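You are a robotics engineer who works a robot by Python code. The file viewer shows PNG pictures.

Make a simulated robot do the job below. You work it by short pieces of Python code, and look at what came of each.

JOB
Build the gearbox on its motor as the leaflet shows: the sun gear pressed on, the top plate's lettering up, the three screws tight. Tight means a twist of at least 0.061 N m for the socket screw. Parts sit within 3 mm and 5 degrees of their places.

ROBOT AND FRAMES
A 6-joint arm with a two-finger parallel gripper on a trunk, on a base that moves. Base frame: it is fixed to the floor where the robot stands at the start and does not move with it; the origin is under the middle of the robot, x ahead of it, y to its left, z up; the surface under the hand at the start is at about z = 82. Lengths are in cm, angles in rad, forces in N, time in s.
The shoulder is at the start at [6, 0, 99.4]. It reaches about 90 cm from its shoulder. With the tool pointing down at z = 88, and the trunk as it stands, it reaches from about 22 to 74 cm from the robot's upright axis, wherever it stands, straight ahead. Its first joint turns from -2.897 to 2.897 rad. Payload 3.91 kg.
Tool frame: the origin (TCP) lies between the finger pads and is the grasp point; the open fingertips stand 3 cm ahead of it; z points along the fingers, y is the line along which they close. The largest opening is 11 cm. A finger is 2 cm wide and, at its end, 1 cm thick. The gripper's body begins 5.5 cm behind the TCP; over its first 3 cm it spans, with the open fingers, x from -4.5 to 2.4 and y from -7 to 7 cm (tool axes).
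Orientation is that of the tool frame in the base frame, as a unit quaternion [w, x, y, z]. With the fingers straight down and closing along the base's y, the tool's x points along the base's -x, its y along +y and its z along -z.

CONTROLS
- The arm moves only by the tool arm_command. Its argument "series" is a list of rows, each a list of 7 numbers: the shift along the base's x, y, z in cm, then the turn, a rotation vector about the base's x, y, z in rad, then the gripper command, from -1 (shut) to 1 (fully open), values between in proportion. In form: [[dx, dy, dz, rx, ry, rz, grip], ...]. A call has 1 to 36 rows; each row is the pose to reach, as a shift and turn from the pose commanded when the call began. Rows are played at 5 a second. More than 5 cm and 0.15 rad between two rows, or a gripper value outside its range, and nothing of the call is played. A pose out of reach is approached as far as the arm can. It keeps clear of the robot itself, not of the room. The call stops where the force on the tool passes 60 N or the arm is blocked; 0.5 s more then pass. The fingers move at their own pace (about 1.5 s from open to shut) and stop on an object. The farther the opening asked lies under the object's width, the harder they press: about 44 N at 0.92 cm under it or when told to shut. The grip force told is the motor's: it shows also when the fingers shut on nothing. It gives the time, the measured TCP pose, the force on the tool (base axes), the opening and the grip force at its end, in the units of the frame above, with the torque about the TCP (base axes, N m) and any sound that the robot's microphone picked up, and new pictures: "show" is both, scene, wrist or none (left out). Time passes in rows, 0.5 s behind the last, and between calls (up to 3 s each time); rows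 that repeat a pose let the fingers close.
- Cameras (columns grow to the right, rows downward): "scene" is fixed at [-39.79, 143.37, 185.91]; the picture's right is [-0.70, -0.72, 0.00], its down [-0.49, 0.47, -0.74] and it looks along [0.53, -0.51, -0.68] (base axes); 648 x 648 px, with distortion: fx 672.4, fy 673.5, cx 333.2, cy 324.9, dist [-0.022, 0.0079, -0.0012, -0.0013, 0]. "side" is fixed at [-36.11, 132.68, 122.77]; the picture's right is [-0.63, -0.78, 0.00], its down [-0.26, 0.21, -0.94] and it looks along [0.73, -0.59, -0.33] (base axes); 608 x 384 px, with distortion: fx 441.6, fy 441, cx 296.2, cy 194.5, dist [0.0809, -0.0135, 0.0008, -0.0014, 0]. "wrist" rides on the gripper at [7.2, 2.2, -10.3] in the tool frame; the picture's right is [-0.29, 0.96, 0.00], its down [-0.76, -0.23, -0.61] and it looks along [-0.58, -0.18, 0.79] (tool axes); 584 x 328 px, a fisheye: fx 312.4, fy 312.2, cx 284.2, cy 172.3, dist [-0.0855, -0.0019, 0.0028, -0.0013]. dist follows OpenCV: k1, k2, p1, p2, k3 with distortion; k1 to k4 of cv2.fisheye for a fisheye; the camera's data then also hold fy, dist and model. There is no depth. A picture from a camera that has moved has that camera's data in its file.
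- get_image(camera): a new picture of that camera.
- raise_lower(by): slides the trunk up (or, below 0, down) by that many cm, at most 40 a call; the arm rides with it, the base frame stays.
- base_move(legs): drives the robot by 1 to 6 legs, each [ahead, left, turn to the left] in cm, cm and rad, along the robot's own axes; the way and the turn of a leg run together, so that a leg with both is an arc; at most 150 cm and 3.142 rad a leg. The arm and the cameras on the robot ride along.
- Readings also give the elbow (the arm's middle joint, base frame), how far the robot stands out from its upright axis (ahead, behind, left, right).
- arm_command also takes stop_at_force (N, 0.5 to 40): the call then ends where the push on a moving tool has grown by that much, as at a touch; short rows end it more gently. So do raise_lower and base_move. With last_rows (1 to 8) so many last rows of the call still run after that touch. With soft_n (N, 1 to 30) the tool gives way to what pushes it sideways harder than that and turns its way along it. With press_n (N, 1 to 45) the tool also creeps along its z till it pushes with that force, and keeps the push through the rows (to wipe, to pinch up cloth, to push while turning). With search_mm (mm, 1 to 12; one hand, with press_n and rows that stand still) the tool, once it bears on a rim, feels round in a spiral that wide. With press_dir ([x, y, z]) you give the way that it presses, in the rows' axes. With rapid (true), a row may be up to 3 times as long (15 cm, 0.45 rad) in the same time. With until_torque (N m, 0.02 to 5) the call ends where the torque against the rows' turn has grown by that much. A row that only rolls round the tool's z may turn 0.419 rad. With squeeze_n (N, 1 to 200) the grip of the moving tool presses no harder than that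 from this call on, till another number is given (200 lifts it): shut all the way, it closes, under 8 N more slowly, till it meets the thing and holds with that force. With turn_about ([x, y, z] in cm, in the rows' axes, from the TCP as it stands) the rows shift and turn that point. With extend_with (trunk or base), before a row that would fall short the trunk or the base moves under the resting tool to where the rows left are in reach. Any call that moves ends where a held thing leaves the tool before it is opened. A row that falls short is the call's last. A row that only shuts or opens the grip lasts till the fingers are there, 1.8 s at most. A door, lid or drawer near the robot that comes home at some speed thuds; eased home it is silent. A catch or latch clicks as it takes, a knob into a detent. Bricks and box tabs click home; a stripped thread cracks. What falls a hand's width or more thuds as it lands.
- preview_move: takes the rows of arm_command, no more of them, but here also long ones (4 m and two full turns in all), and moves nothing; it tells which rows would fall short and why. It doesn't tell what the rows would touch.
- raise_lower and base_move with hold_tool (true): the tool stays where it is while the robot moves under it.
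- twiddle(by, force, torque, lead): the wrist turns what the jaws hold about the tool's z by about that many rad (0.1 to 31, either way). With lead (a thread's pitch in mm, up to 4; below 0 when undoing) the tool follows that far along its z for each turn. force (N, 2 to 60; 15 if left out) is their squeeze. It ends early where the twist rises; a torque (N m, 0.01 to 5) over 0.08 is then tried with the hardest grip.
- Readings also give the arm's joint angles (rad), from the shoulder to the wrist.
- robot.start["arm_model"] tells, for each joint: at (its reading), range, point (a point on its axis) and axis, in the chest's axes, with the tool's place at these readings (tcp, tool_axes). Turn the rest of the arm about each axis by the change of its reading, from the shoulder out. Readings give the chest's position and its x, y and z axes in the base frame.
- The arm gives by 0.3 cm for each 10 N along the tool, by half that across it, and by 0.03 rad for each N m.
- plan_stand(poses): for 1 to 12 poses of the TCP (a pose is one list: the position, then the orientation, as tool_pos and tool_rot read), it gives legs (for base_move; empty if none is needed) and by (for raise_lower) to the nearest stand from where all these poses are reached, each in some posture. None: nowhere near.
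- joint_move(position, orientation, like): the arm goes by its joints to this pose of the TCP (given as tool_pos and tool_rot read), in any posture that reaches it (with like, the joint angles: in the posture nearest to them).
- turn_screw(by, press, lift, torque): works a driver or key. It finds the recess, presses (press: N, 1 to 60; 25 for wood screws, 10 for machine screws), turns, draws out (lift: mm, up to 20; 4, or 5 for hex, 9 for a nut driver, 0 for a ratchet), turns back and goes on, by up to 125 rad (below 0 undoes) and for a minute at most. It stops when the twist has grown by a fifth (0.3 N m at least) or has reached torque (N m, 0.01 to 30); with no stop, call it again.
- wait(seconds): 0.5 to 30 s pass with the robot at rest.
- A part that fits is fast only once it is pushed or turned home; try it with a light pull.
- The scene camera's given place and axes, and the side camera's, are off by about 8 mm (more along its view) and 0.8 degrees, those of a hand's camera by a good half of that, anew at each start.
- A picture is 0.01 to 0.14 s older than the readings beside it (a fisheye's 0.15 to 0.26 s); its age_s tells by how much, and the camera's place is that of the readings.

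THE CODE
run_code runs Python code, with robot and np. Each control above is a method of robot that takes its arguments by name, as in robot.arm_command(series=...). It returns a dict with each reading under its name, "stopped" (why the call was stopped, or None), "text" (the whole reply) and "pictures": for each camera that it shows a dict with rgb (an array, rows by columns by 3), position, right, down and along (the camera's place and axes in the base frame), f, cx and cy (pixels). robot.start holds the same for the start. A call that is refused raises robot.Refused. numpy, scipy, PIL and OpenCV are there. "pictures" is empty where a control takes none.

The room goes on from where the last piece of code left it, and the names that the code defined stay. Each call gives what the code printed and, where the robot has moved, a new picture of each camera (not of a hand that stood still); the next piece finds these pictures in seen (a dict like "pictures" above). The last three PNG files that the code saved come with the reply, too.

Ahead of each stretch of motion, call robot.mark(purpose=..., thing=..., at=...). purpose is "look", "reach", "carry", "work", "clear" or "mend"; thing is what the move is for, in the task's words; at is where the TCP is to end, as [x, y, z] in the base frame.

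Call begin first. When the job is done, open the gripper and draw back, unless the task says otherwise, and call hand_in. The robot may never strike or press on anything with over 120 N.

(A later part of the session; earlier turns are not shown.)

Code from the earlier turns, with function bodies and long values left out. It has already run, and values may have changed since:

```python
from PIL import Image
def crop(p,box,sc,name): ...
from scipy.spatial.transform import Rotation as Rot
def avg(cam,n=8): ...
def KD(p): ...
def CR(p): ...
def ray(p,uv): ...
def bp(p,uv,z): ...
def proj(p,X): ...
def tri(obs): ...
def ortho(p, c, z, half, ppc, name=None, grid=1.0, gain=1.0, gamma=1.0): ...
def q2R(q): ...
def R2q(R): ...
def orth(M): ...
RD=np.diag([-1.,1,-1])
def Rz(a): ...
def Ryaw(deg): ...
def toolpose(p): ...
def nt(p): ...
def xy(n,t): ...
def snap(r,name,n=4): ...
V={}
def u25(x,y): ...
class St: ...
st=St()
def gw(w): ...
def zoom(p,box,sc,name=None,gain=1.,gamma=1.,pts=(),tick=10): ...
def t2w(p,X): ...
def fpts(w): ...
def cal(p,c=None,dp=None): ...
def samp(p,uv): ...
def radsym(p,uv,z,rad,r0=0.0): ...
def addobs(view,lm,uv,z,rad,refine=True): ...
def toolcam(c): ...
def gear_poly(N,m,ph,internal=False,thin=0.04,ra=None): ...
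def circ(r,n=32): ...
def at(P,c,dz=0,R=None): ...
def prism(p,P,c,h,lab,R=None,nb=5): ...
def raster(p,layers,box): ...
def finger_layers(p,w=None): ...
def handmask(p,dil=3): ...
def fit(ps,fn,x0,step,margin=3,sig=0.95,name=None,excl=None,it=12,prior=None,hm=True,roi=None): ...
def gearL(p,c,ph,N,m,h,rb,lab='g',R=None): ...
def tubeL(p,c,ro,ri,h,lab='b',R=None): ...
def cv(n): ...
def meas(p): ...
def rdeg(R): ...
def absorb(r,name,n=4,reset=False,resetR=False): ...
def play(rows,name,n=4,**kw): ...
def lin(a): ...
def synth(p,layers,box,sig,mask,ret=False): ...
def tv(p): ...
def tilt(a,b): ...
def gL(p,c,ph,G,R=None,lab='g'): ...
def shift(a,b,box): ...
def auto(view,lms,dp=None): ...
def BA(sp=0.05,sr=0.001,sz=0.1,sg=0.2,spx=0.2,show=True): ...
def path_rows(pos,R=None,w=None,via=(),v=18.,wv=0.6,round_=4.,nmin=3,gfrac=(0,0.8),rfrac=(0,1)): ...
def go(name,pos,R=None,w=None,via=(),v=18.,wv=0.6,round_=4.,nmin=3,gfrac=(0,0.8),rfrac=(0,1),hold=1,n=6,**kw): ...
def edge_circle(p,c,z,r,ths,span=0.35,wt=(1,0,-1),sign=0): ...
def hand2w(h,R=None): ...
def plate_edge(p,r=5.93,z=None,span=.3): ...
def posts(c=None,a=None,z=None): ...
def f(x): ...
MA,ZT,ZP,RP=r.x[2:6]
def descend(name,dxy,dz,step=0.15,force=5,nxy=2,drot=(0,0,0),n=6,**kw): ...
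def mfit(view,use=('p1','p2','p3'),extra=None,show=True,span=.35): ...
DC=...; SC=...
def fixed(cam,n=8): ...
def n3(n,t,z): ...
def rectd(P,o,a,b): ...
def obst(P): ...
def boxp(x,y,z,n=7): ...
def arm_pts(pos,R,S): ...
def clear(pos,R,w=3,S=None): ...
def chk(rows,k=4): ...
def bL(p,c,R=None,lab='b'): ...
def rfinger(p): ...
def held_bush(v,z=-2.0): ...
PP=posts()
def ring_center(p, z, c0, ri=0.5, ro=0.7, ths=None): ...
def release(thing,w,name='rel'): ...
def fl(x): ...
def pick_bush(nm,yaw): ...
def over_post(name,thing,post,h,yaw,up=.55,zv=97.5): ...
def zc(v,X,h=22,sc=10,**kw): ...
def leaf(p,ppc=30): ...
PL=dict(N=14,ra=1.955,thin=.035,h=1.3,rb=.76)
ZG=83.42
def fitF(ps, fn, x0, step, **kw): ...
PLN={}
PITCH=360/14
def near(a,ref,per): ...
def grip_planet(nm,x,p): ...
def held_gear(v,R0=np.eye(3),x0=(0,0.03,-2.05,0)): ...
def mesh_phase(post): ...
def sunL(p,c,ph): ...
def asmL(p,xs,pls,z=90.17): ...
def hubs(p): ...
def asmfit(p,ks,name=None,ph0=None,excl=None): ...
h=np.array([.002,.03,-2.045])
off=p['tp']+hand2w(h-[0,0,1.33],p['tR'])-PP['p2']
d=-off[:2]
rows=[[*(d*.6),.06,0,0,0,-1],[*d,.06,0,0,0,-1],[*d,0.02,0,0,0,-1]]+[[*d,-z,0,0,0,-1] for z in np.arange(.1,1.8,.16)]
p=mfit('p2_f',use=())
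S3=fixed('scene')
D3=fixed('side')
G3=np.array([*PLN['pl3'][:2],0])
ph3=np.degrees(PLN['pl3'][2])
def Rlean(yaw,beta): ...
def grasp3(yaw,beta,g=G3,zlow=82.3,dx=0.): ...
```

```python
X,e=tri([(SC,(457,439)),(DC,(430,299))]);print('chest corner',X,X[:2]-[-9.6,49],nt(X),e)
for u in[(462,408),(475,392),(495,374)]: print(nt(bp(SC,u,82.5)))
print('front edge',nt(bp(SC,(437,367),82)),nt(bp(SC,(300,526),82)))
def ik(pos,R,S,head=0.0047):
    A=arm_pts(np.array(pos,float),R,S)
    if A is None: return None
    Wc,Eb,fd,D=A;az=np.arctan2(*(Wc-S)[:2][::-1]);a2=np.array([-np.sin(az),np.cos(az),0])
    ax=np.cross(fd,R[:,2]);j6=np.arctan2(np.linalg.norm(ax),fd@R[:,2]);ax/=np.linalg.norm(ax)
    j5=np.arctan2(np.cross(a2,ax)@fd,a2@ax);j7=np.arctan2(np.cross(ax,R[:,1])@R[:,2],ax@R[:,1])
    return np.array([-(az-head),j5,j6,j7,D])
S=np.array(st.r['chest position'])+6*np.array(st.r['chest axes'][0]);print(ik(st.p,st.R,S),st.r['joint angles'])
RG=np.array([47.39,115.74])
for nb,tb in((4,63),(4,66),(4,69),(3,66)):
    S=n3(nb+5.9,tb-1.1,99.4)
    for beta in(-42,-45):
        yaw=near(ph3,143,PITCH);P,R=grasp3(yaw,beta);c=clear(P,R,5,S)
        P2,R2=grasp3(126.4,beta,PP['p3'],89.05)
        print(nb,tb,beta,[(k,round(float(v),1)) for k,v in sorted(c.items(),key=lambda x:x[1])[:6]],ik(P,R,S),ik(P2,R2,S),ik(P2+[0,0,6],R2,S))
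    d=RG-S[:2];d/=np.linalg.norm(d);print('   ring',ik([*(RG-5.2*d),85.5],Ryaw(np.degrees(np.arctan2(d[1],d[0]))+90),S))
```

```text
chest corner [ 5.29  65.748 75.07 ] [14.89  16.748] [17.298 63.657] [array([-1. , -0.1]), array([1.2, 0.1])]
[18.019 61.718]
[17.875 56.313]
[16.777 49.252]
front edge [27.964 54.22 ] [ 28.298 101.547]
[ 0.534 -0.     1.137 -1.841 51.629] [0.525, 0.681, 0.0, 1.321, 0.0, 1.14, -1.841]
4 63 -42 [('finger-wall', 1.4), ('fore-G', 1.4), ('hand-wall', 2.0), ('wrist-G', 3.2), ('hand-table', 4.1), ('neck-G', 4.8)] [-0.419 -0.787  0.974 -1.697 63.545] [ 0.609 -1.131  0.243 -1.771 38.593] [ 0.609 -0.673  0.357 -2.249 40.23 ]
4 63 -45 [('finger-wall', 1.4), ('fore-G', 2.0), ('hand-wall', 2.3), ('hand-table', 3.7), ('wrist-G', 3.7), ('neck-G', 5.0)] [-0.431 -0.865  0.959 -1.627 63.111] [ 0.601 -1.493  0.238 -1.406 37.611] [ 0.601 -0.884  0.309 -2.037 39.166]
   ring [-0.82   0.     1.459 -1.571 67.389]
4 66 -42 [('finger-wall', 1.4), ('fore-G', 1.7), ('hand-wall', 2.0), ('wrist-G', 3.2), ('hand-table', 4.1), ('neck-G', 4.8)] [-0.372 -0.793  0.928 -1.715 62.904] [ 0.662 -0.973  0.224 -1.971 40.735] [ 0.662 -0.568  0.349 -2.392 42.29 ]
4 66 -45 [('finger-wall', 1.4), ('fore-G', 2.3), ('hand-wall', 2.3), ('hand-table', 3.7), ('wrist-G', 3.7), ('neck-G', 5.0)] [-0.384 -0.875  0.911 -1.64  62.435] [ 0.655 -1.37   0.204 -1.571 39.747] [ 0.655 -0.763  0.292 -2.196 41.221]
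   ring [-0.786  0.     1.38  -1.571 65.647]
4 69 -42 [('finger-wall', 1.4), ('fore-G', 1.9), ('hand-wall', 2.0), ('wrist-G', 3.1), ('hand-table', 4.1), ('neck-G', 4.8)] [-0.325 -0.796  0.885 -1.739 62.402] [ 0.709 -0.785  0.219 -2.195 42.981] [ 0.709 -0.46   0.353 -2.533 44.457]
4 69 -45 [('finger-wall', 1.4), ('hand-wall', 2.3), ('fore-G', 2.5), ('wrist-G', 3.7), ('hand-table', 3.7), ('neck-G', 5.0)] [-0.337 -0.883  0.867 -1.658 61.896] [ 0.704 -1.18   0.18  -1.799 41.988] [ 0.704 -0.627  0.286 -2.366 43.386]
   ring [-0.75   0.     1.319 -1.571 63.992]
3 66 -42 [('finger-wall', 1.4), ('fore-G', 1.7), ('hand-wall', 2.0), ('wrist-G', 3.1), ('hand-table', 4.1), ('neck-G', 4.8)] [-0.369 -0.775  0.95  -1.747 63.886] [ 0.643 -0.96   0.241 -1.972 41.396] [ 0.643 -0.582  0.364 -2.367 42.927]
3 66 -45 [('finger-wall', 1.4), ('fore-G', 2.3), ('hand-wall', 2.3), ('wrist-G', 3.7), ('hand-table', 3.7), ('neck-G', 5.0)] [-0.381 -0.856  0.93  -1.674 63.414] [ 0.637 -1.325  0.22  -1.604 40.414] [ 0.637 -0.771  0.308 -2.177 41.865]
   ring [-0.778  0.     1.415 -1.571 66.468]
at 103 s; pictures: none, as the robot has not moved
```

```python
for nb,tb in((3,68),(3,76),(3,82),(0,76),(0,82),(0,88)):
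  for dz in(0,-10):
    S=n3(nb+5.9,tb-1.1,99.4+dz)
    for beta in(-38,-42):
        yaw=near(ph3,143,PITCH);P,R=grasp3(yaw,beta);c=clear(P,R,5,S)
        P2,R2=grasp3(126.4,beta,PP['p3'],89.05)
        print(nb,tb,dz,beta,[(k,round(float(v),1)) for k,v in sorted(c.items(),key=lambda x:x[1])[:3]],ik(P,R,S)[-1].round(1),ik(P2,R2,S)[1:],ik(P2+[0,0,5],R2,S)[1:4])
```

```text
3 68 0 -38 [('fore-G', 1.0), ('finger-wall', 1.3), ('hand-wall', 1.6)] 64.3 [-0.534  0.313 -2.425 44.239] [-0.383  0.433 -2.587]
3 68 0 -42 [('finger-wall', 1.4), ('fore-G', 1.8), ('hand-wall', 2.0)] 63.5 [-0.846  0.236 -2.111 42.86 ] [-0.551  0.341 -2.418]
3 68 -10 -38 [('fore-G', 0.9), ('finger-wall', 1.3), ('hand-wall', 1.6)] 65.3 [-0.298  0.562 -2.683 47.246] [-0.246  0.697 -2.747]
3 68 -10 -42 [('finger-wall', 1.4), ('fore-G', 1.7), ('hand-wall', 2.0)] 64.5 [-0.401  0.465 -2.581 45.739] [-0.316  0.598 -2.679]
3 76 0 -38 [('finger-wall', 1.3), ('fore-G', 1.6), ('hand-wall', 1.6)] 63.6 [-0.256  0.379 -2.783 50.483] [-0.198  0.496 -2.847]
3 76 0 -42 [('finger-wall', 1.4), ('hand-wall', 2.0), ('fore-G', 2.5)] 62.8 [-0.397  0.272 -2.641 49.095] [-0.28   0.387 -2.765]
3 76 -10 -38 [('finger-wall', 1.3), ('fore-G', 1.6), ('hand-wall', 1.6)] 64.7 [-0.161  0.62  -2.889 53.137] [-0.137  0.751 -2.92 ]
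3 76 -10 -42 [('finger-wall', 1.4), ('hand-wall', 2.0), ('fore-G', 2.4)] 63.7 [-0.215  0.51  -2.837 51.627] [-0.175  0.64  -2.884]
3 82 0 -38 [('finger-wall', 1.3), ('hand-wall', 1.6), ('fore-G', 2.0)] 63.8 [-0.124  0.467 -2.96  55.462] [-0.102  0.579 -2.985]
3 82 0 -42 [('finger-wall', 1.4), ('hand-wall', 2.0), ('fore-G', 2.9)] 62.9 [-0.18   0.351 -2.903 54.077] [-0.139  0.463 -2.949]
3 82 -10 -38 [('finger-wall', 1.3), ('hand-wall', 1.6), ('fore-G', 2.1)] 64.9 [-0.086  0.699 -3.004 57.889] [-0.075  0.828 -3.019]
3 82 -10 -42 [('finger-wall', 1.4), ('hand-wall', 2.0), ('wrist-G', 2.7)] 63.8 [-0.112  0.582 -2.979 56.386] [-0.095  0.709 -3.001]
0 76 0 -38 [('finger-wall', 1.3), ('fore-G', 1.6), ('hand-wall', 1.6)] 66.6 [-0.304  0.422 -2.704 52.217] [-0.243  0.535 -2.773]
0 76 0 -42 [('finger-wall', 1.4), ('hand-wall', 2.0), ('fore-G', 2.5)] 65.8 [-0.45   0.319 -2.558 50.844] [-0.335  0.428 -2.682]
0 76 -10 -38 [('finger-wall', 1.3), ('fore-G', 1.6), ('hand-wall', 1.6)] 67.7 [-0.202  0.656 -2.822 54.787] [-0.174  0.784 -2.859]
0 76 -10 -42 [('finger-wall', 1.4), ('hand-wall', 2.0), ('fore-G', 2.4)] 66.7 [-0.265  0.547 -2.76  53.294] [-0.22   0.674 -2.815]
0 82 0 -38 [('finger-wall', 1.3), ('hand-wall', 1.6), ('fore-G', 2.0)] 66.8 [-0.172  0.508 -2.883 57.045] [-0.144  0.618 -2.916]
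0 82 0 -42 [('finger-wall', 1.4), ('hand-wall', 2.0), ('wrist-G', 2.8)] 65.9 [-0.244  0.394 -2.812 55.67 ] [-0.194  0.502 -2.868]
0 82 -10 -38 [('finger-wall', 1.3), ('hand-wall', 1.6), ('wrist-G', 2.0)] 67.8 [-0.124  0.737 -2.942 59.407] [-0.11   0.865 -2.963]
0 82 -10 -42 [('finger-wall', 1.4), ('hand-wall', 2.0), ('wrist-G', 2.7)] 66.8 [-0.16   0.619 -2.907 57.916] [-0.137  0.745 -2.937]
0 88 0 -38 [('finger-wall', 1.3), ('hand-wall', 1.6), ('wrist-G', 2.0)] 67.5 [-0.085  0.632 -3.008 62.079] [-0.075  0.74  -3.022]
0 88 0 -42 [('finger-wall', 1.4), ('hand-wall', 2.0), ('wrist-G', 2.7)] 66.5 [-0.115  0.508 -2.979 60.706] [-0.097  0.613 -3.   ]
0 88 -10 -38 [('finger-wall', 1.3), ('hand-wall', 1.6), ('reach', 1.7)] 68.5 [-0.066  0.861 -3.034 64.256] [-0.06   0.998 -3.045]
0 88 -10 -42 [('finger-wall', 1.4), ('hand-wall', 2.0), ('wrist-G', 2.6)] 67.4 [-0.084  0.73  -3.017 62.771] [-0.074  0.86  -3.031]
at 103 s; pictures: none, as the robot has not moved
```

```python
release('planet gear',4.5,'p2_g')
go('p2_h',st.p+[-.5,2,7.5],via=[st.p+[0,0,4]],v=14,hold=0,n=6)
def drive(name,n,t):
    x,y,h=st.r['robot x, y, heading'];d=xy(n,t)-[x,y];c,s_=np.cos(h),np.sin(h)
    r=robot.base_move(legs=[[float(c*d[0]+s_*d[1]),float(-s_*d[0]+c*d[1]),0]])
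    st.p=st.p+[*d,0];p=absorb(r,name,4,reset=True,resetR=True);print(r['robot x, y, heading'],nt(r['chest position']),r['chest position']);return p
robot.mark(purpose='reach',thing='planet gear',at=fl(grasp3(143.2,-41)[0]))
drive('stand2',2,77)
BETA=-41;yaw3=near(ph3,143,PITCH);P3,R3=grasp3(yaw3,BETA)
pre=P3+n3(-2.2,6.5,4.0)
kw=dict(w=5.4,via=[n3(48,80,103),n3(72,88,97)],round_=12,v=20,rfrac=(.05,.72),gfrac=(.1,.6))
rows=path_rows(pre,R3,**kw);chk(rows,8);print(len(rows))
S=np.array(st.r['chest position'])+6*np.array(st.r['chest axes'][0])
for r in rows[::2]: print(nt(st.p+r[:3]),round(st.p[2]+r[2],1),ik(st.p+r[:3],Rot.from_rotvec(r[3:6]).as_matrix()@st.R,S))
print(robot.preview_move(series=[[float(a) for a in r] for r in rows])['text'])
```

```text
p2_g t 103.5 tcp [39.633 23.726 92.196] rot [-0.03   0.018 75.127] miss [ 0.015  0.011 -0.026] [-0.048  0.032  0.012] 
    w 4.53 gf 0.1 F [0.0, 0.3, 0.3] M [-0.02, -0.01, -0.02] stop None {'mean force': [-0.19, -0.04, 0.44]}
p2_h t 105.0 tcp [39.098 25.636 99.683] rot [-0.038  0.022 75.095] miss [-0.061 -0.167 -0.033] [-0.05   0.015 -0.069] 
    w 4.53 gf 0.0 F [-0.4, -0.4, 0.9] M [0.05, 0.0, 0.02] stop None {}
stand2 t 107.0 tcp [36.829 52.656 99.697] rot [-0.032  0.013 75.072] miss [0.051 0.168 0.008] [-0.003  0.001 -0.04 ] 
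    w 4.53 gf 0.0 F [-0.3, 0.2, -0.1] M [-0.04, 0.03, 0.02] stop None {}
[-11.23, 76.04, -0.005] [ 2.525 76.812] [-11.65, 75.96, 99.38]
[('finger-wall', 3.4), ('hand-wall', 4.1), ('hand-G', 4.2), ('neck-G', 7.5), ('wrist-G', 7.8), ('hand-table', 8.3), ('reach', 8.3), ('fore-G', 8.7)]
22
[45.97  46.274] 99.8 [ 0.484 -0.     1.3   -1.789 52.081]
[46.359 52.724] 100.4 [ 0.341 -0.051  1.225 -1.726 48.499]
[46.827 60.463] 101.2 [ 0.121 -0.167  1.145 -1.641 44.847]
[47.299 68.203] 101.9 [-0.131 -0.305  1.123 -1.516 42.811]
[49.194 75.694] 102.2 [-0.378 -0.443  1.143 -1.402 43.456]
[54.299 81.388] 101.3 [-0.524 -0.57   1.149 -1.394 47.133]
[61.245 84.413] 99.7 [-0.565 -0.688  1.117 -1.489 51.684]
[68.543 85.483] 97.4 [-0.549 -0.769  1.072 -1.617 56.326]
[74.468 82.21 ] 94.0 [-0.461 -0.751  1.036 -1.71  60.121]
[77.354 76.343] 90.8 [-0.355 -0.748  0.949 -1.778 61.148]
[78.668 73.473] 89.3 [-0.306 -0.741  0.915 -1.817 61.862]
every row is in reach
at 107 s; pictures: scene, wrist, side
```

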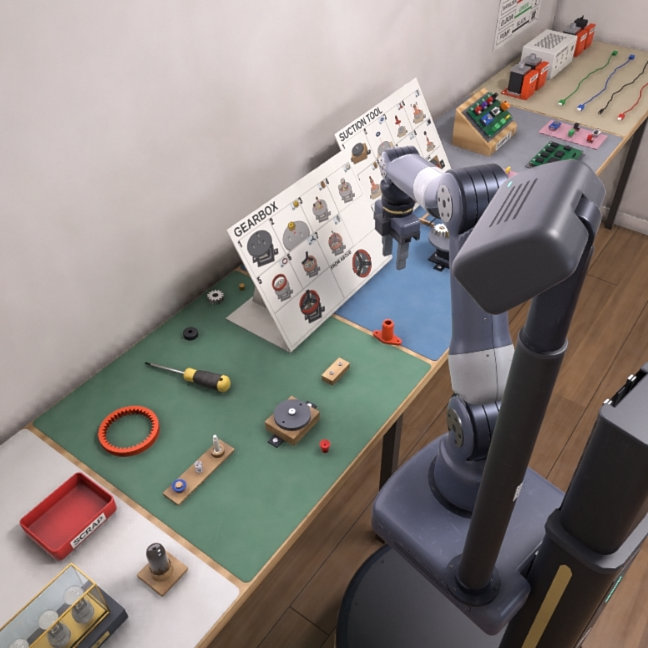

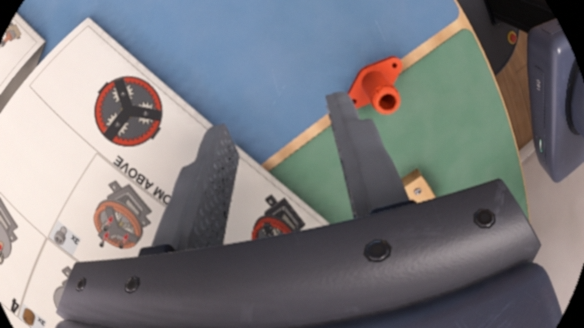

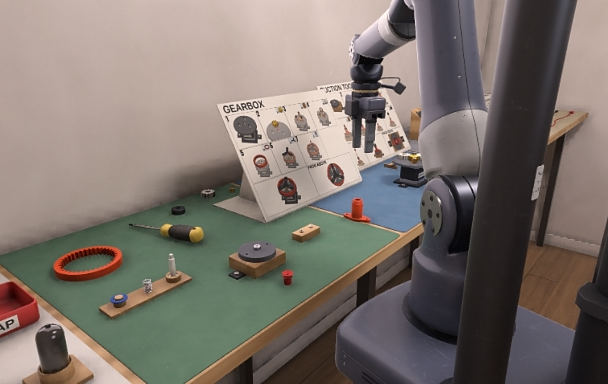

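```python
Image.fromarray(leaf(cv('stand2'))).save('b.png')
p=go('p3_a',pre,R3,n=8,**kw);print(st.r['joint angles'])
crop(p,(0,0,584,328),2.5,'a.png')
p=cv('p3_a');x,e=fit(p,lambda p,x:gL(p,[x[0],x[1],ZG],x[2],PL),PLN['pl3'],.02,it=24,name='c.png');print(x,nt(x),np.degrees(x[2]),e)
```

```text
p3_a t 112.1 tcp [63.982 86.536 89.164] rot [-50.662  16.829 135.511] miss [ 0.089  0.034 -0.04 ] [0.005 0.002 0.088] 
    w 5.23 gf 0.0 F [-0.2, -0.3, -0.3] M [0.01, 0.01, -0.01] stop None {}
[-0.312, 1.094, 0.0, 0.815, -0.74, 0.911, -1.82]
[68.447 79.695  0.263] [81.948 65.746] 15.061814512018236 3.826977361525958
at 112 s; pictures: scene, wrist, side, b.png, a.png, c.png
```

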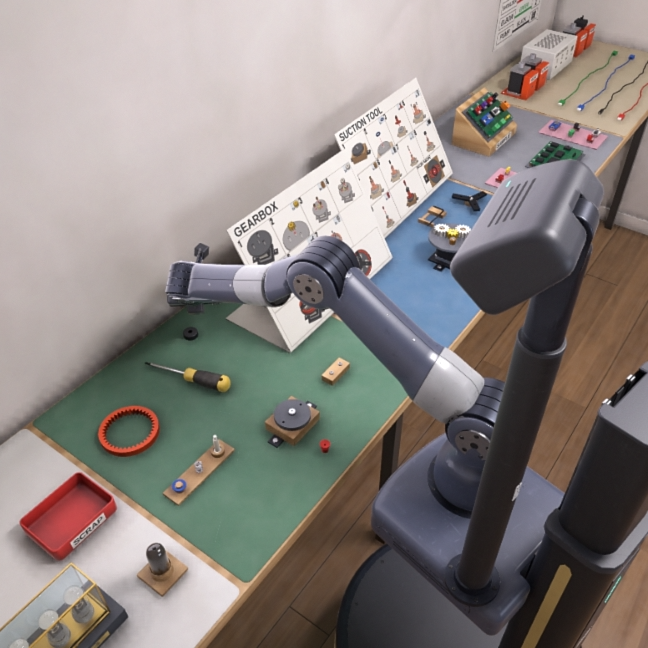

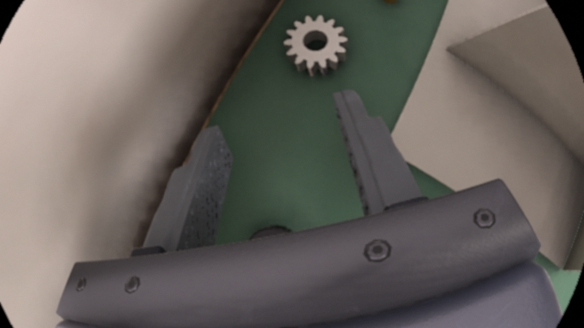

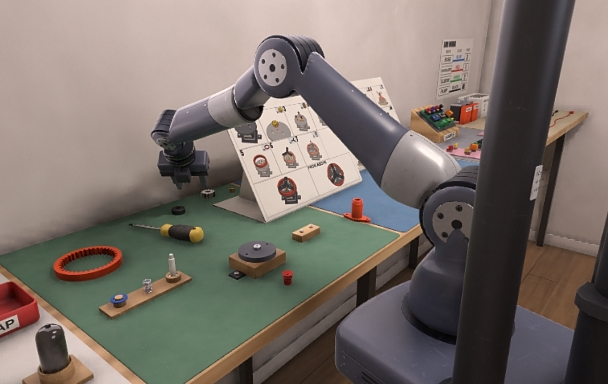

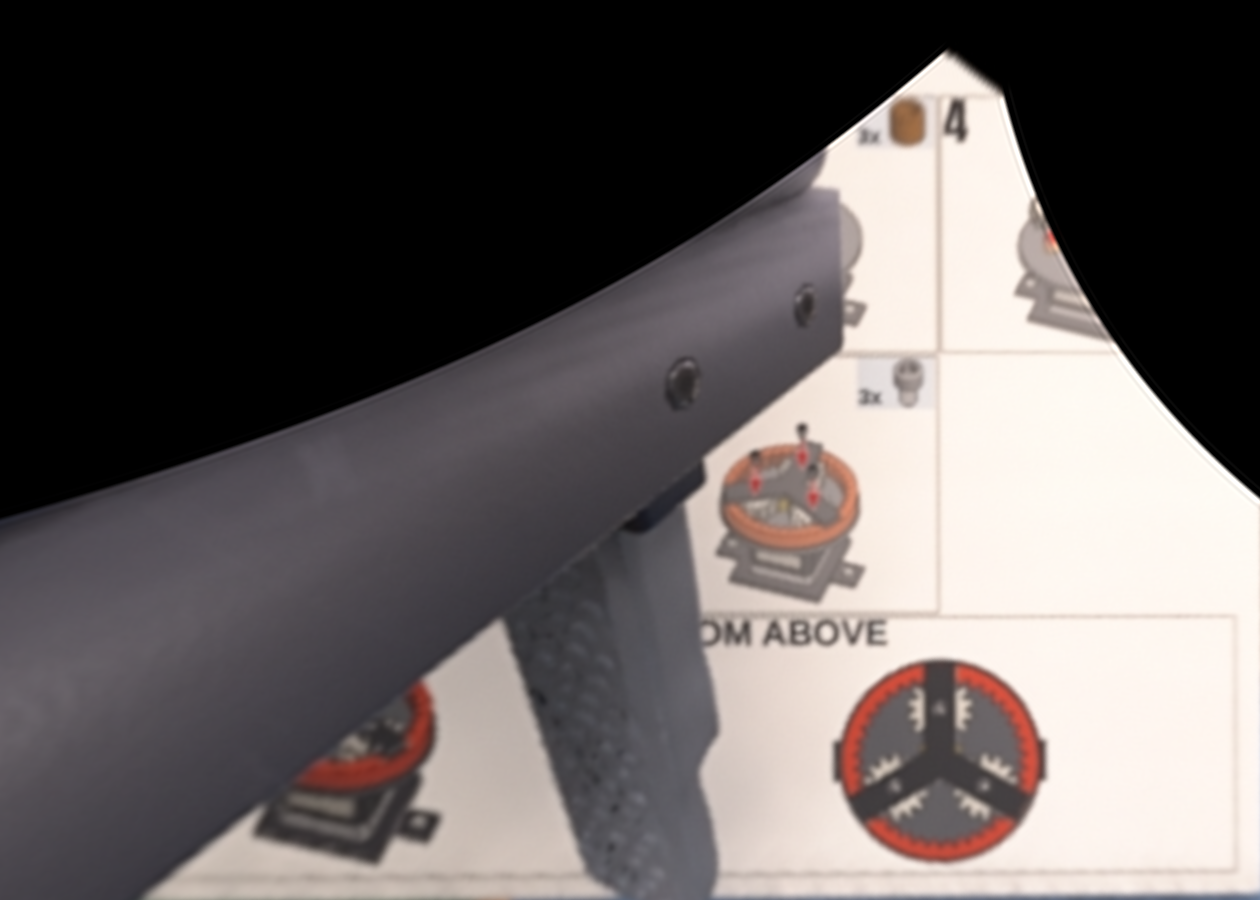

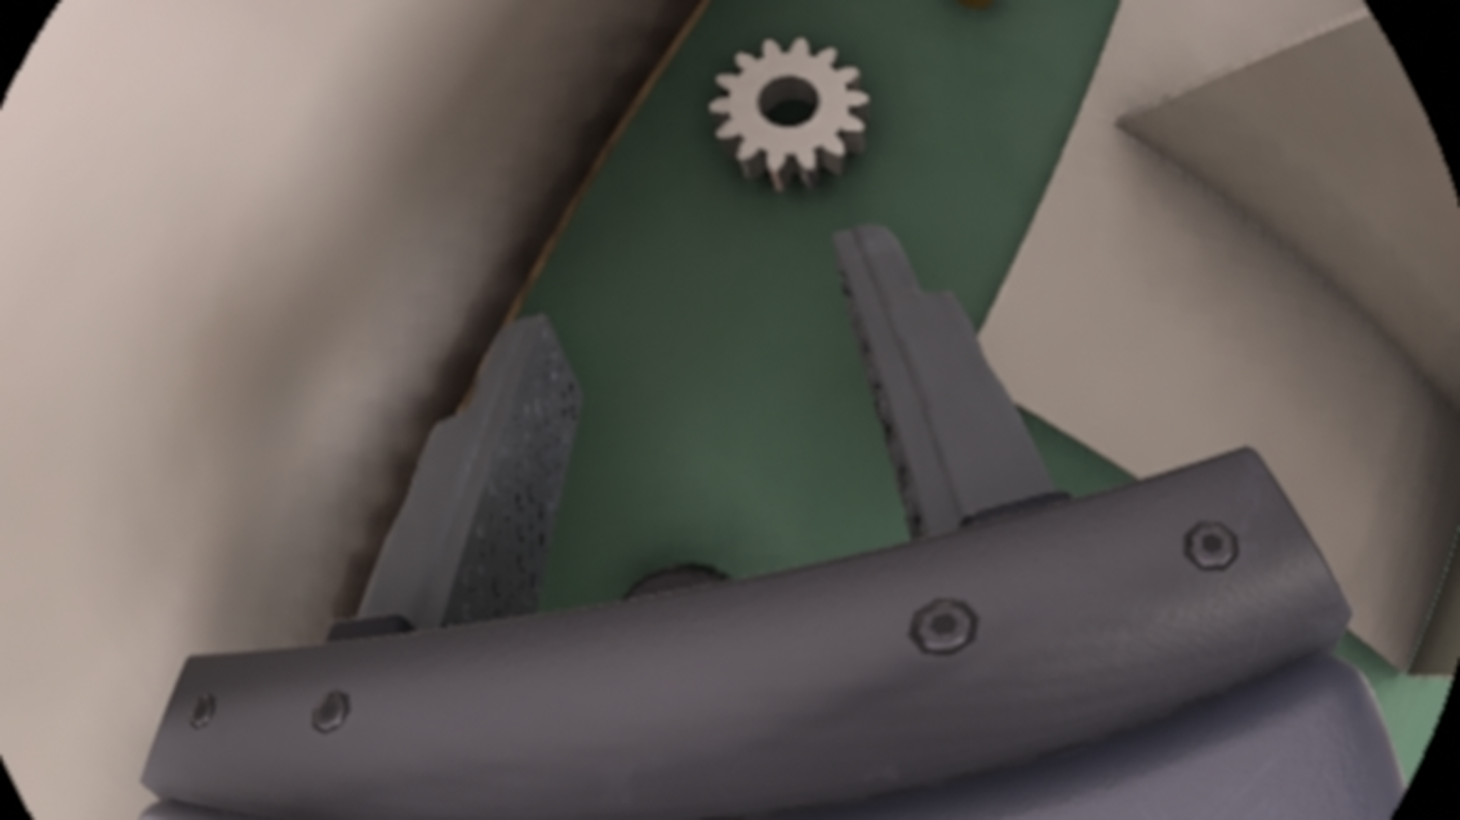

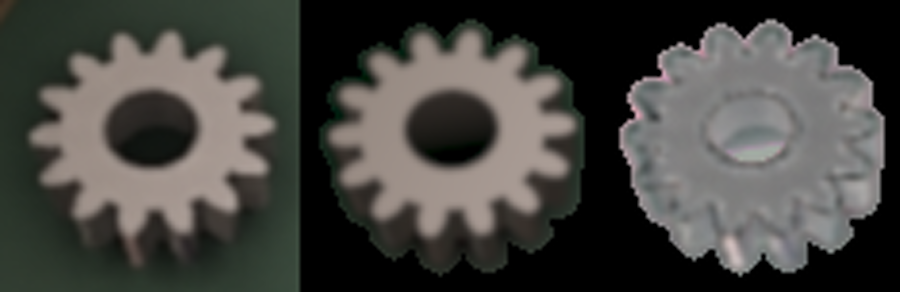

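```python
for u in[(706,0),(600,152),(510,310)]: print('back edge',nt(bp(p,u25(*u),82.0)))
x3,e=fit(p,lambda p,x:gL(p,x[:3],x[3],PL),[*x[:2],ZG,x[2]],[.015,.015,.04,.015],it=24);print(x3,e)
yaw3=near(np.degrees(x[2]),143,PITCH);P3,R3=grasp3(yaw3,BETA,x,82.35,-.22)
P3=P3+(st.p-p['tp'])
kw=dict(w=4.9,via=[P3+n3(-.1,.2,2.2)],round_=1.5,v=5,gfrac=(0,.5));chk(path_rows(P3,R3,**kw),6)
p=go('p3_b',P3,R3,n=8,stop_at_force=6,**kw);p=cv('p3_b')
x3,e=fit(p,lambda p,x:gL(p,x[:3],x[3],PL),[*x[:2],ZG,x[2]],[.012,.012,.03,.012],it=24);print(x3,np.degrees(x3[3]),e)
print('low corner rel gear',Rz(np.radians(yaw3)).T@(t2w(p,[-1,0,2.96])[0]-x3[:3]))
zoom(p,(170,50,390,200),5,'a.png',tick=20,gamma=.7)
```

```text
back edge [86.222 63.009]
back edge [86.338 68.708]
back edge [86.282 73.684]
[68.472 79.674 83.357  0.263] 3.755492178394061
[('finger-wall', 1.3), ('hand-wall', 1.8), ('fore-G', 2.1), ('wrist-G', 2.3), ('neck-G', 4.0), ('hand-G', 4.2)]
p3_b t 116.3 tcp [67.397 80.466 85.344] rot [-50.775  16.67  135.957] miss [-0.025  0.041  0.183] [0.004 0.079 0.142] 
    w 4.93 gf 0.0 F [0.8, 0.6, -0.1] M [0.02, 0.01, -0.01] stop None {}
[68.405 79.7   83.323  0.262] 15.028693349010421 5.945544897333535
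low corner rel gear [ 0.081 -0.019 -0.87 ]
at 116 s; pictures: scene, wrist, side, a.png
```

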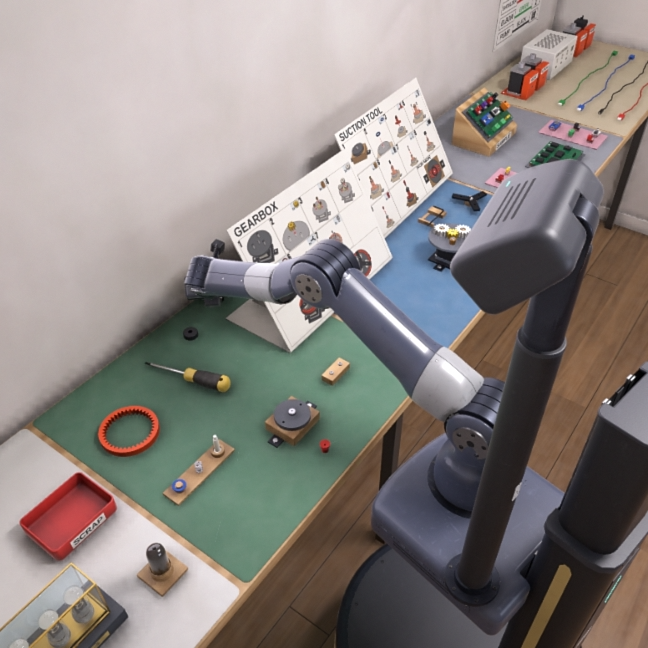

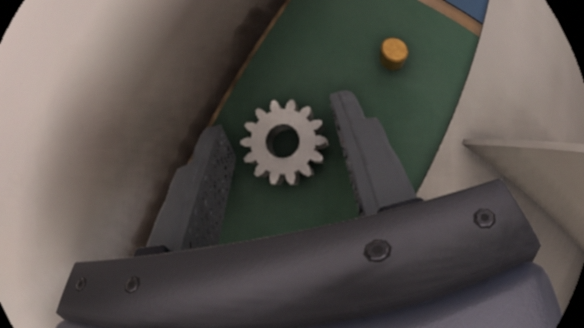

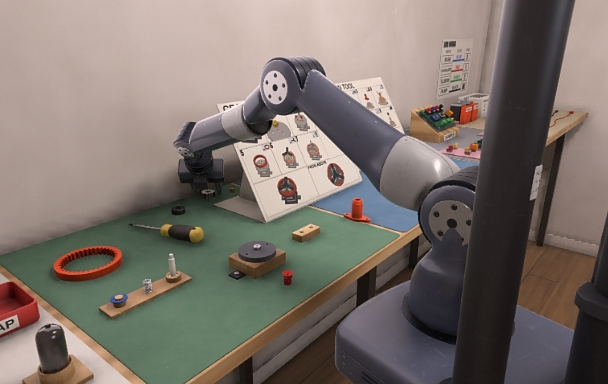

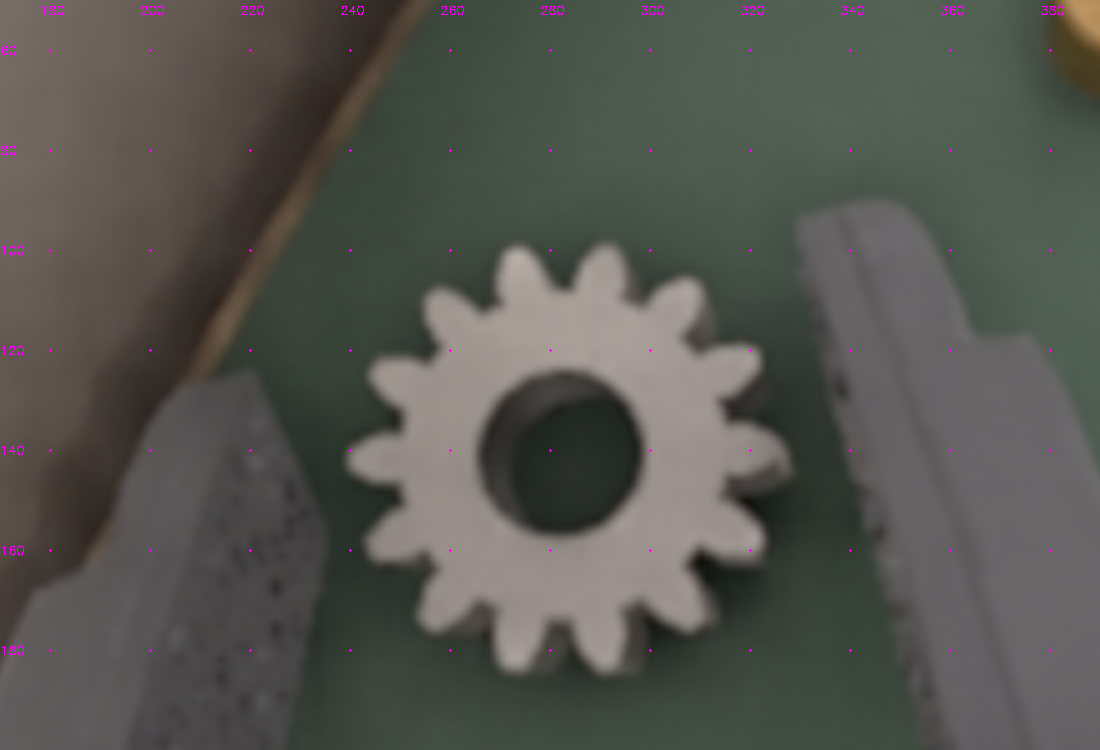

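```python
p=play([[0,0,-.15,0,0,0,st.g],[0,0,-.15,0,0,0,-1],[0,0,-.15,0,0,0,-1]],'p3_c',n=8,squeeze_n=25)
RL0=Rlean(0,BETA)
def lv(v):
    q=dict(V[v]);q['tp']=np.zeros(3);q['tR']=RL0.copy();return cal(q)
def held3(v,x0):
    x,e=fit(lv(v),lambda p,x:gL(p,x[:3],x[3],PL),x0,[.01,.01,.025,.008],it=24)
    x2,e2=fit(lv(v),lambda p,x:gL(p,x[:3],x[3],PL,tilt(x[4],x[5])),[*x,0,0],[.01,.01,.025,.008,.015,.015],it=16,name='b.png')
    print('held',x,e,x2,e2);return x
h0=Rz(np.radians(yaw3)).T@(x3[:3]-V['p3_b']['tp'])+[0,0,.15];print(h0)
h3=held3('p3_c',[*h0,0])
q=lv('p3_c');zoom(p,(210,80,360,200),8,'a.png',tick=20,gamma=.6,pts=proj(q,np.vstack([at(circ(PL['rb'],48),h3[:3]),at(circ(PL['rb'],48),h3[:3],-1.33)])))
```

```text
p3_c t 118.0 tcp [67.408 80.429 85.186] rot [-50.75   16.656 136.001] miss [ 0.015 -0.061  0.061] [0.025 0.09  0.129] 
    w 3.72 gf 25.6 F [0.0, -0.1, 0.4] M [0.02, 0.02, 0.0] stop None {'mean force': [-0.49, -0.21, 0.13]}
[-1.266  0.019 -1.871]
held [-1.273  0.016 -1.843 -0.002] 9.07991673764376 [-1.273  0.013 -1.849 -0.004  0.025  0.007] 9.039056765996902
at 118 s; pictures: scene, wrist, side, b.png, a.png
```

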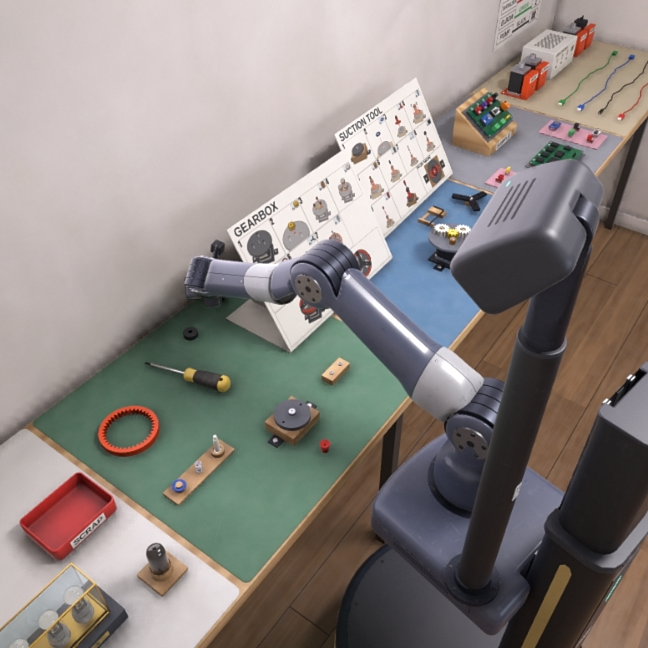

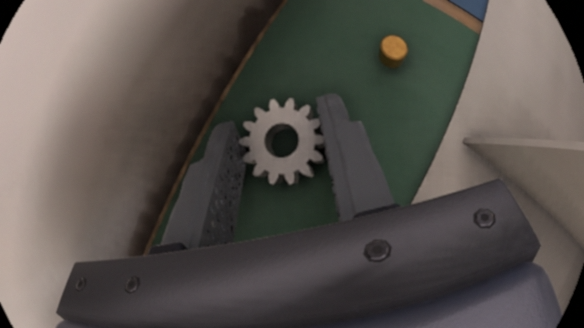

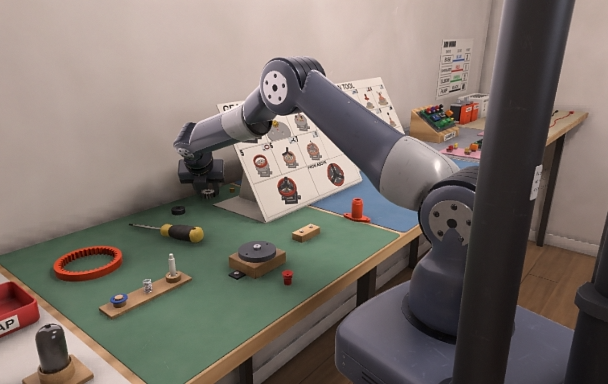

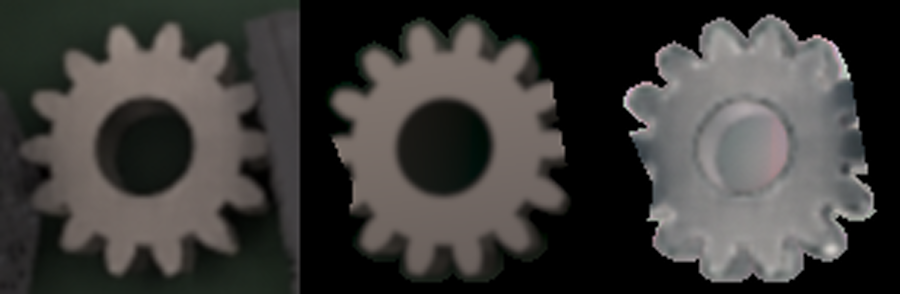

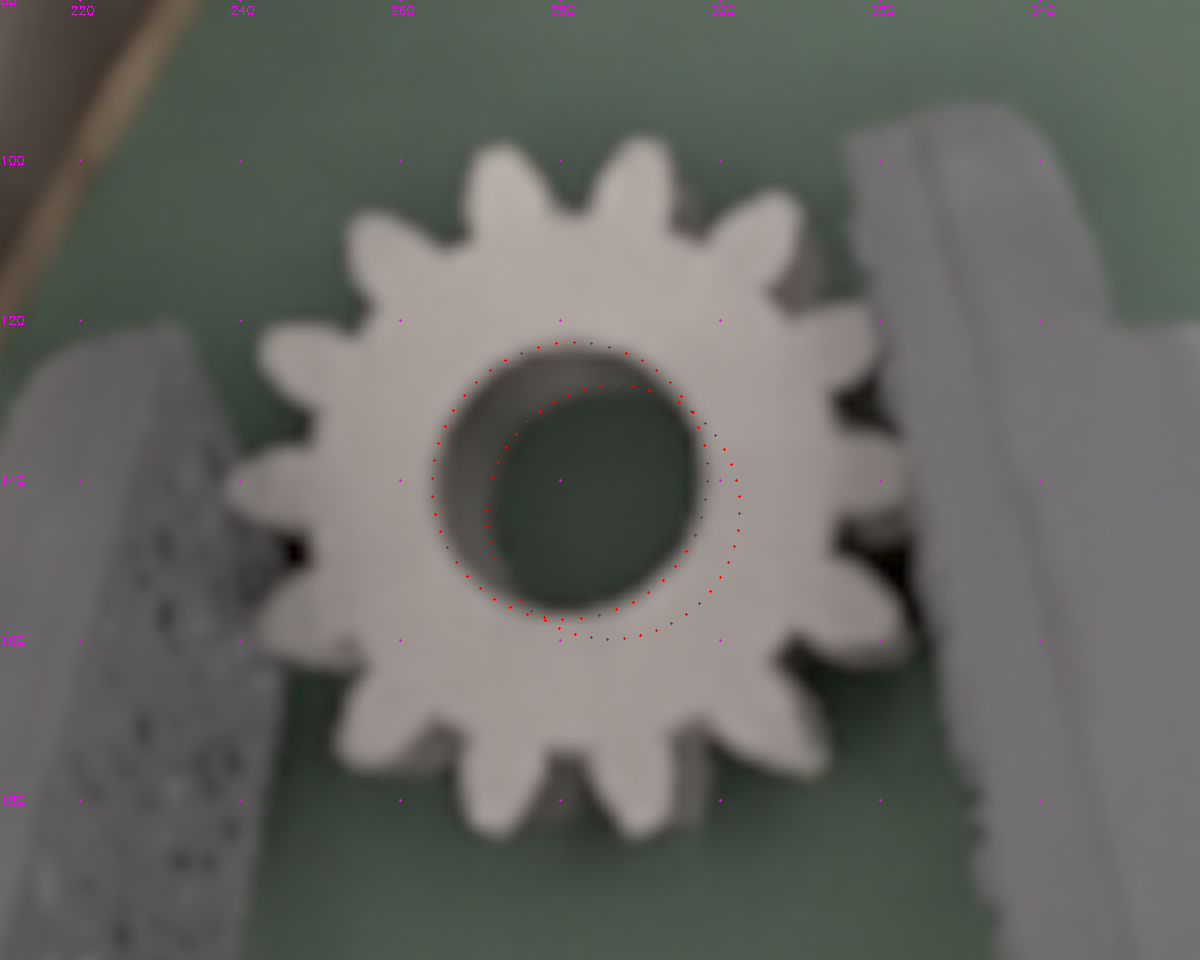

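```python
yaw=near(mesh_phase('p3')-np.degrees(h3[3]),128,PITCH);Rg=Rlean(yaw,BETA);print(yaw)
tgt=PP['p3']+[0,0,1.0]-Rz(np.radians(yaw))@(h3[:3]-[0,0,1.33])
kw=dict(via=[st.p+n3(-.2,.3,3),n3(73,85,96),n3(48,80,99),tgt+n3(0,8,3.5)],round_=10,v=17,rfrac=(.3,.7))
rows=path_rows(tgt,Rg,**kw);c=chk(rows,6);print(len(rows))
S=np.array(st.r['chest position'])+6*np.array(st.r['chest axes'][0])
J=np.array([ik(st.p+r[:3],Rot.from_rotvec(r[3:6]).as_matrix()@st.R,S) for r in rows]);print(np.c_[[nt(st.p+r[:3]) for r in rows],st.p[2]+rows[:,2],J])
```

```text
126.3664245011027
[('hand-wall', 1.9), ('fore-G', 2.2), ('wrist-G', 2.4), ('hand-G', 3.1), ('finger-wall', 3.1), ('neck-G', 4.1)]
34
[[80.987 66.782 86.271 -0.194 -0.714  0.834 -1.923 63.153]
 [80.461 67.925 87.965 -0.212 -0.711  0.856 -1.917 62.741]
 [79.293 70.585 89.564 -0.256 -0.724  0.881 -1.874 61.846]
 [78.081 73.363 90.916 -0.303 -0.736  0.91  -1.831 61.06 ]
 [76.853 76.182 92.168 -0.353 -0.744  0.944 -1.791 60.425]
 [75.395 78.893 93.398 -0.402 -0.751  0.977 -1.75  59.718]
 [73.343 81.195 94.596 -0.449 -0.761  1.001 -1.704 58.513]
 [70.631 82.752 95.659 -0.489 -0.775  1.009 -1.651 56.605]
 [67.492 83.381 96.477 -0.519 -0.793  1.002 -1.598 54.078]
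 [64.234 83.214 97.038 -0.538 -0.812  0.986 -1.548 51.19 ]
 [60.995 82.609 97.442 -0.552 -0.829  0.982 -1.491 48.397]
 [57.762 81.963 97.83  -0.567 -0.841  0.988 -1.436 45.706]
 [54.603 81.027 98.199 -0.578 -0.849  0.994 -1.389 43.015]
 [51.727 79.417 98.514 -0.571 -0.856  0.991 -1.359 40.351]
 [49.422 77.058 98.733 -0.536 -0.866  0.974 -1.351 37.943]
 [47.876 74.138 98.841 -0.471 -0.879  0.942 -1.368 36.081]
 [47.06  70.929 98.847 -0.384 -0.892  0.897 -1.402 34.933]
 [46.664 67.634 98.798 -0.287 -0.904  0.847 -1.447 34.369]
 [46.306 64.334 98.745 -0.185 -0.913  0.795 -1.497 34.119]
 [45.948 61.034 98.691 -0.084 -0.918  0.743 -1.551 34.159]
 [45.59  57.734 98.637  0.017 -0.918  0.693 -1.609 34.489]
 [45.232 54.434 98.583  0.114 -0.911  0.647 -1.67  35.105]
 [44.874 51.134 98.53   0.21  -0.894  0.596 -1.746 35.907]
 [44.516 47.834 98.476  0.304 -0.862  0.539 -1.847 36.87 ]
 [44.158 44.534 98.422  0.392 -0.813  0.49  -1.958 38.099]
 [43.8   41.234 98.368  0.473 -0.747  0.451 -2.083 39.569]
 [43.45  37.934 98.282  0.546 -0.664  0.422 -2.217 41.249]
 [43.13  34.637 98.081  0.612 -0.572  0.402 -2.354 43.1  ]
 [42.857 31.35  97.704  0.67  -0.479  0.391 -2.488 45.086]
 [42.669 28.111 97.014  0.721 -0.392  0.384 -2.608 47.15 ]
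 [42.635 25.421 95.971  0.756 -0.332  0.378 -2.691 48.919]
 [42.635 23.596 95.172  0.778 -0.293  0.376 -2.745 50.172]
 [42.635 22.684 94.773  0.789 -0.273  0.377 -2.772 50.815]
 [42.635 22.501 94.693  0.791 -0.269  0.377 -2.777 50.945]]
at 118 s; pictures: none, as the robot has not moved
```

```python
robot.mark(purpose='carry',thing='planet gear',at=fl([*tgt[:2],92.0]))
p=go('p3_d',tgt,Rg,n=8,hold=2,**kw);print(st.r['joint angles'])
p=mfit('p3_d',use=('p1','p2','p3'),span=.45)
h3b=held3('p3_d',h3)
def w3(p,h): return p['tp']+p['tR']@RL0.T@np.array(h)
print(w3(p,h3[:3]-[0,0,1.33])-PP['p3'],np.degrees(Rot.from_matrix(p['tR']@Rg.T).as_rotvec()))
zoom(p,(130,0,450,220),4,'a.png',tick=20,pts=proj(p,list(PP.values())))
```

```text
p3_d t 126.0 tcp [37.754 29.938 94.718] rot [-44.831  22.737 120.002] miss [-0.024 -0.048  0.055] [-0.136  0.138  0.167] 
    w 3.72 gf 25.5 F [-1.1, 0.0, 0.5] M [0.01, -0.02, 0.01] stop None {'mean force': [0.14, 0.17, -0.01]}
[0.775, 0.716, 0.0, 1.349, -0.278, 0.38, -2.768]
p3_d mfit [-0.078  0.113 -0.018] [-0.006 -0.046  0.019] n 85 rms 0.14258210623728537 [-0.031  0.067  0.06  -0.035  0.042  0.578] tcp [37.676 30.051 94.7  ]
held [-1.264  0.024 -1.834 -0.001] 16.5812506075766 [-1.256  0.031 -1.782 -0.001  0.017 -0.017] 16.574466887482338
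[-0.087  0.09   1.008] [-0.065  0.015  0.092]
at 126 s; pictures: scene, wrist, side, b.png, a.png
```

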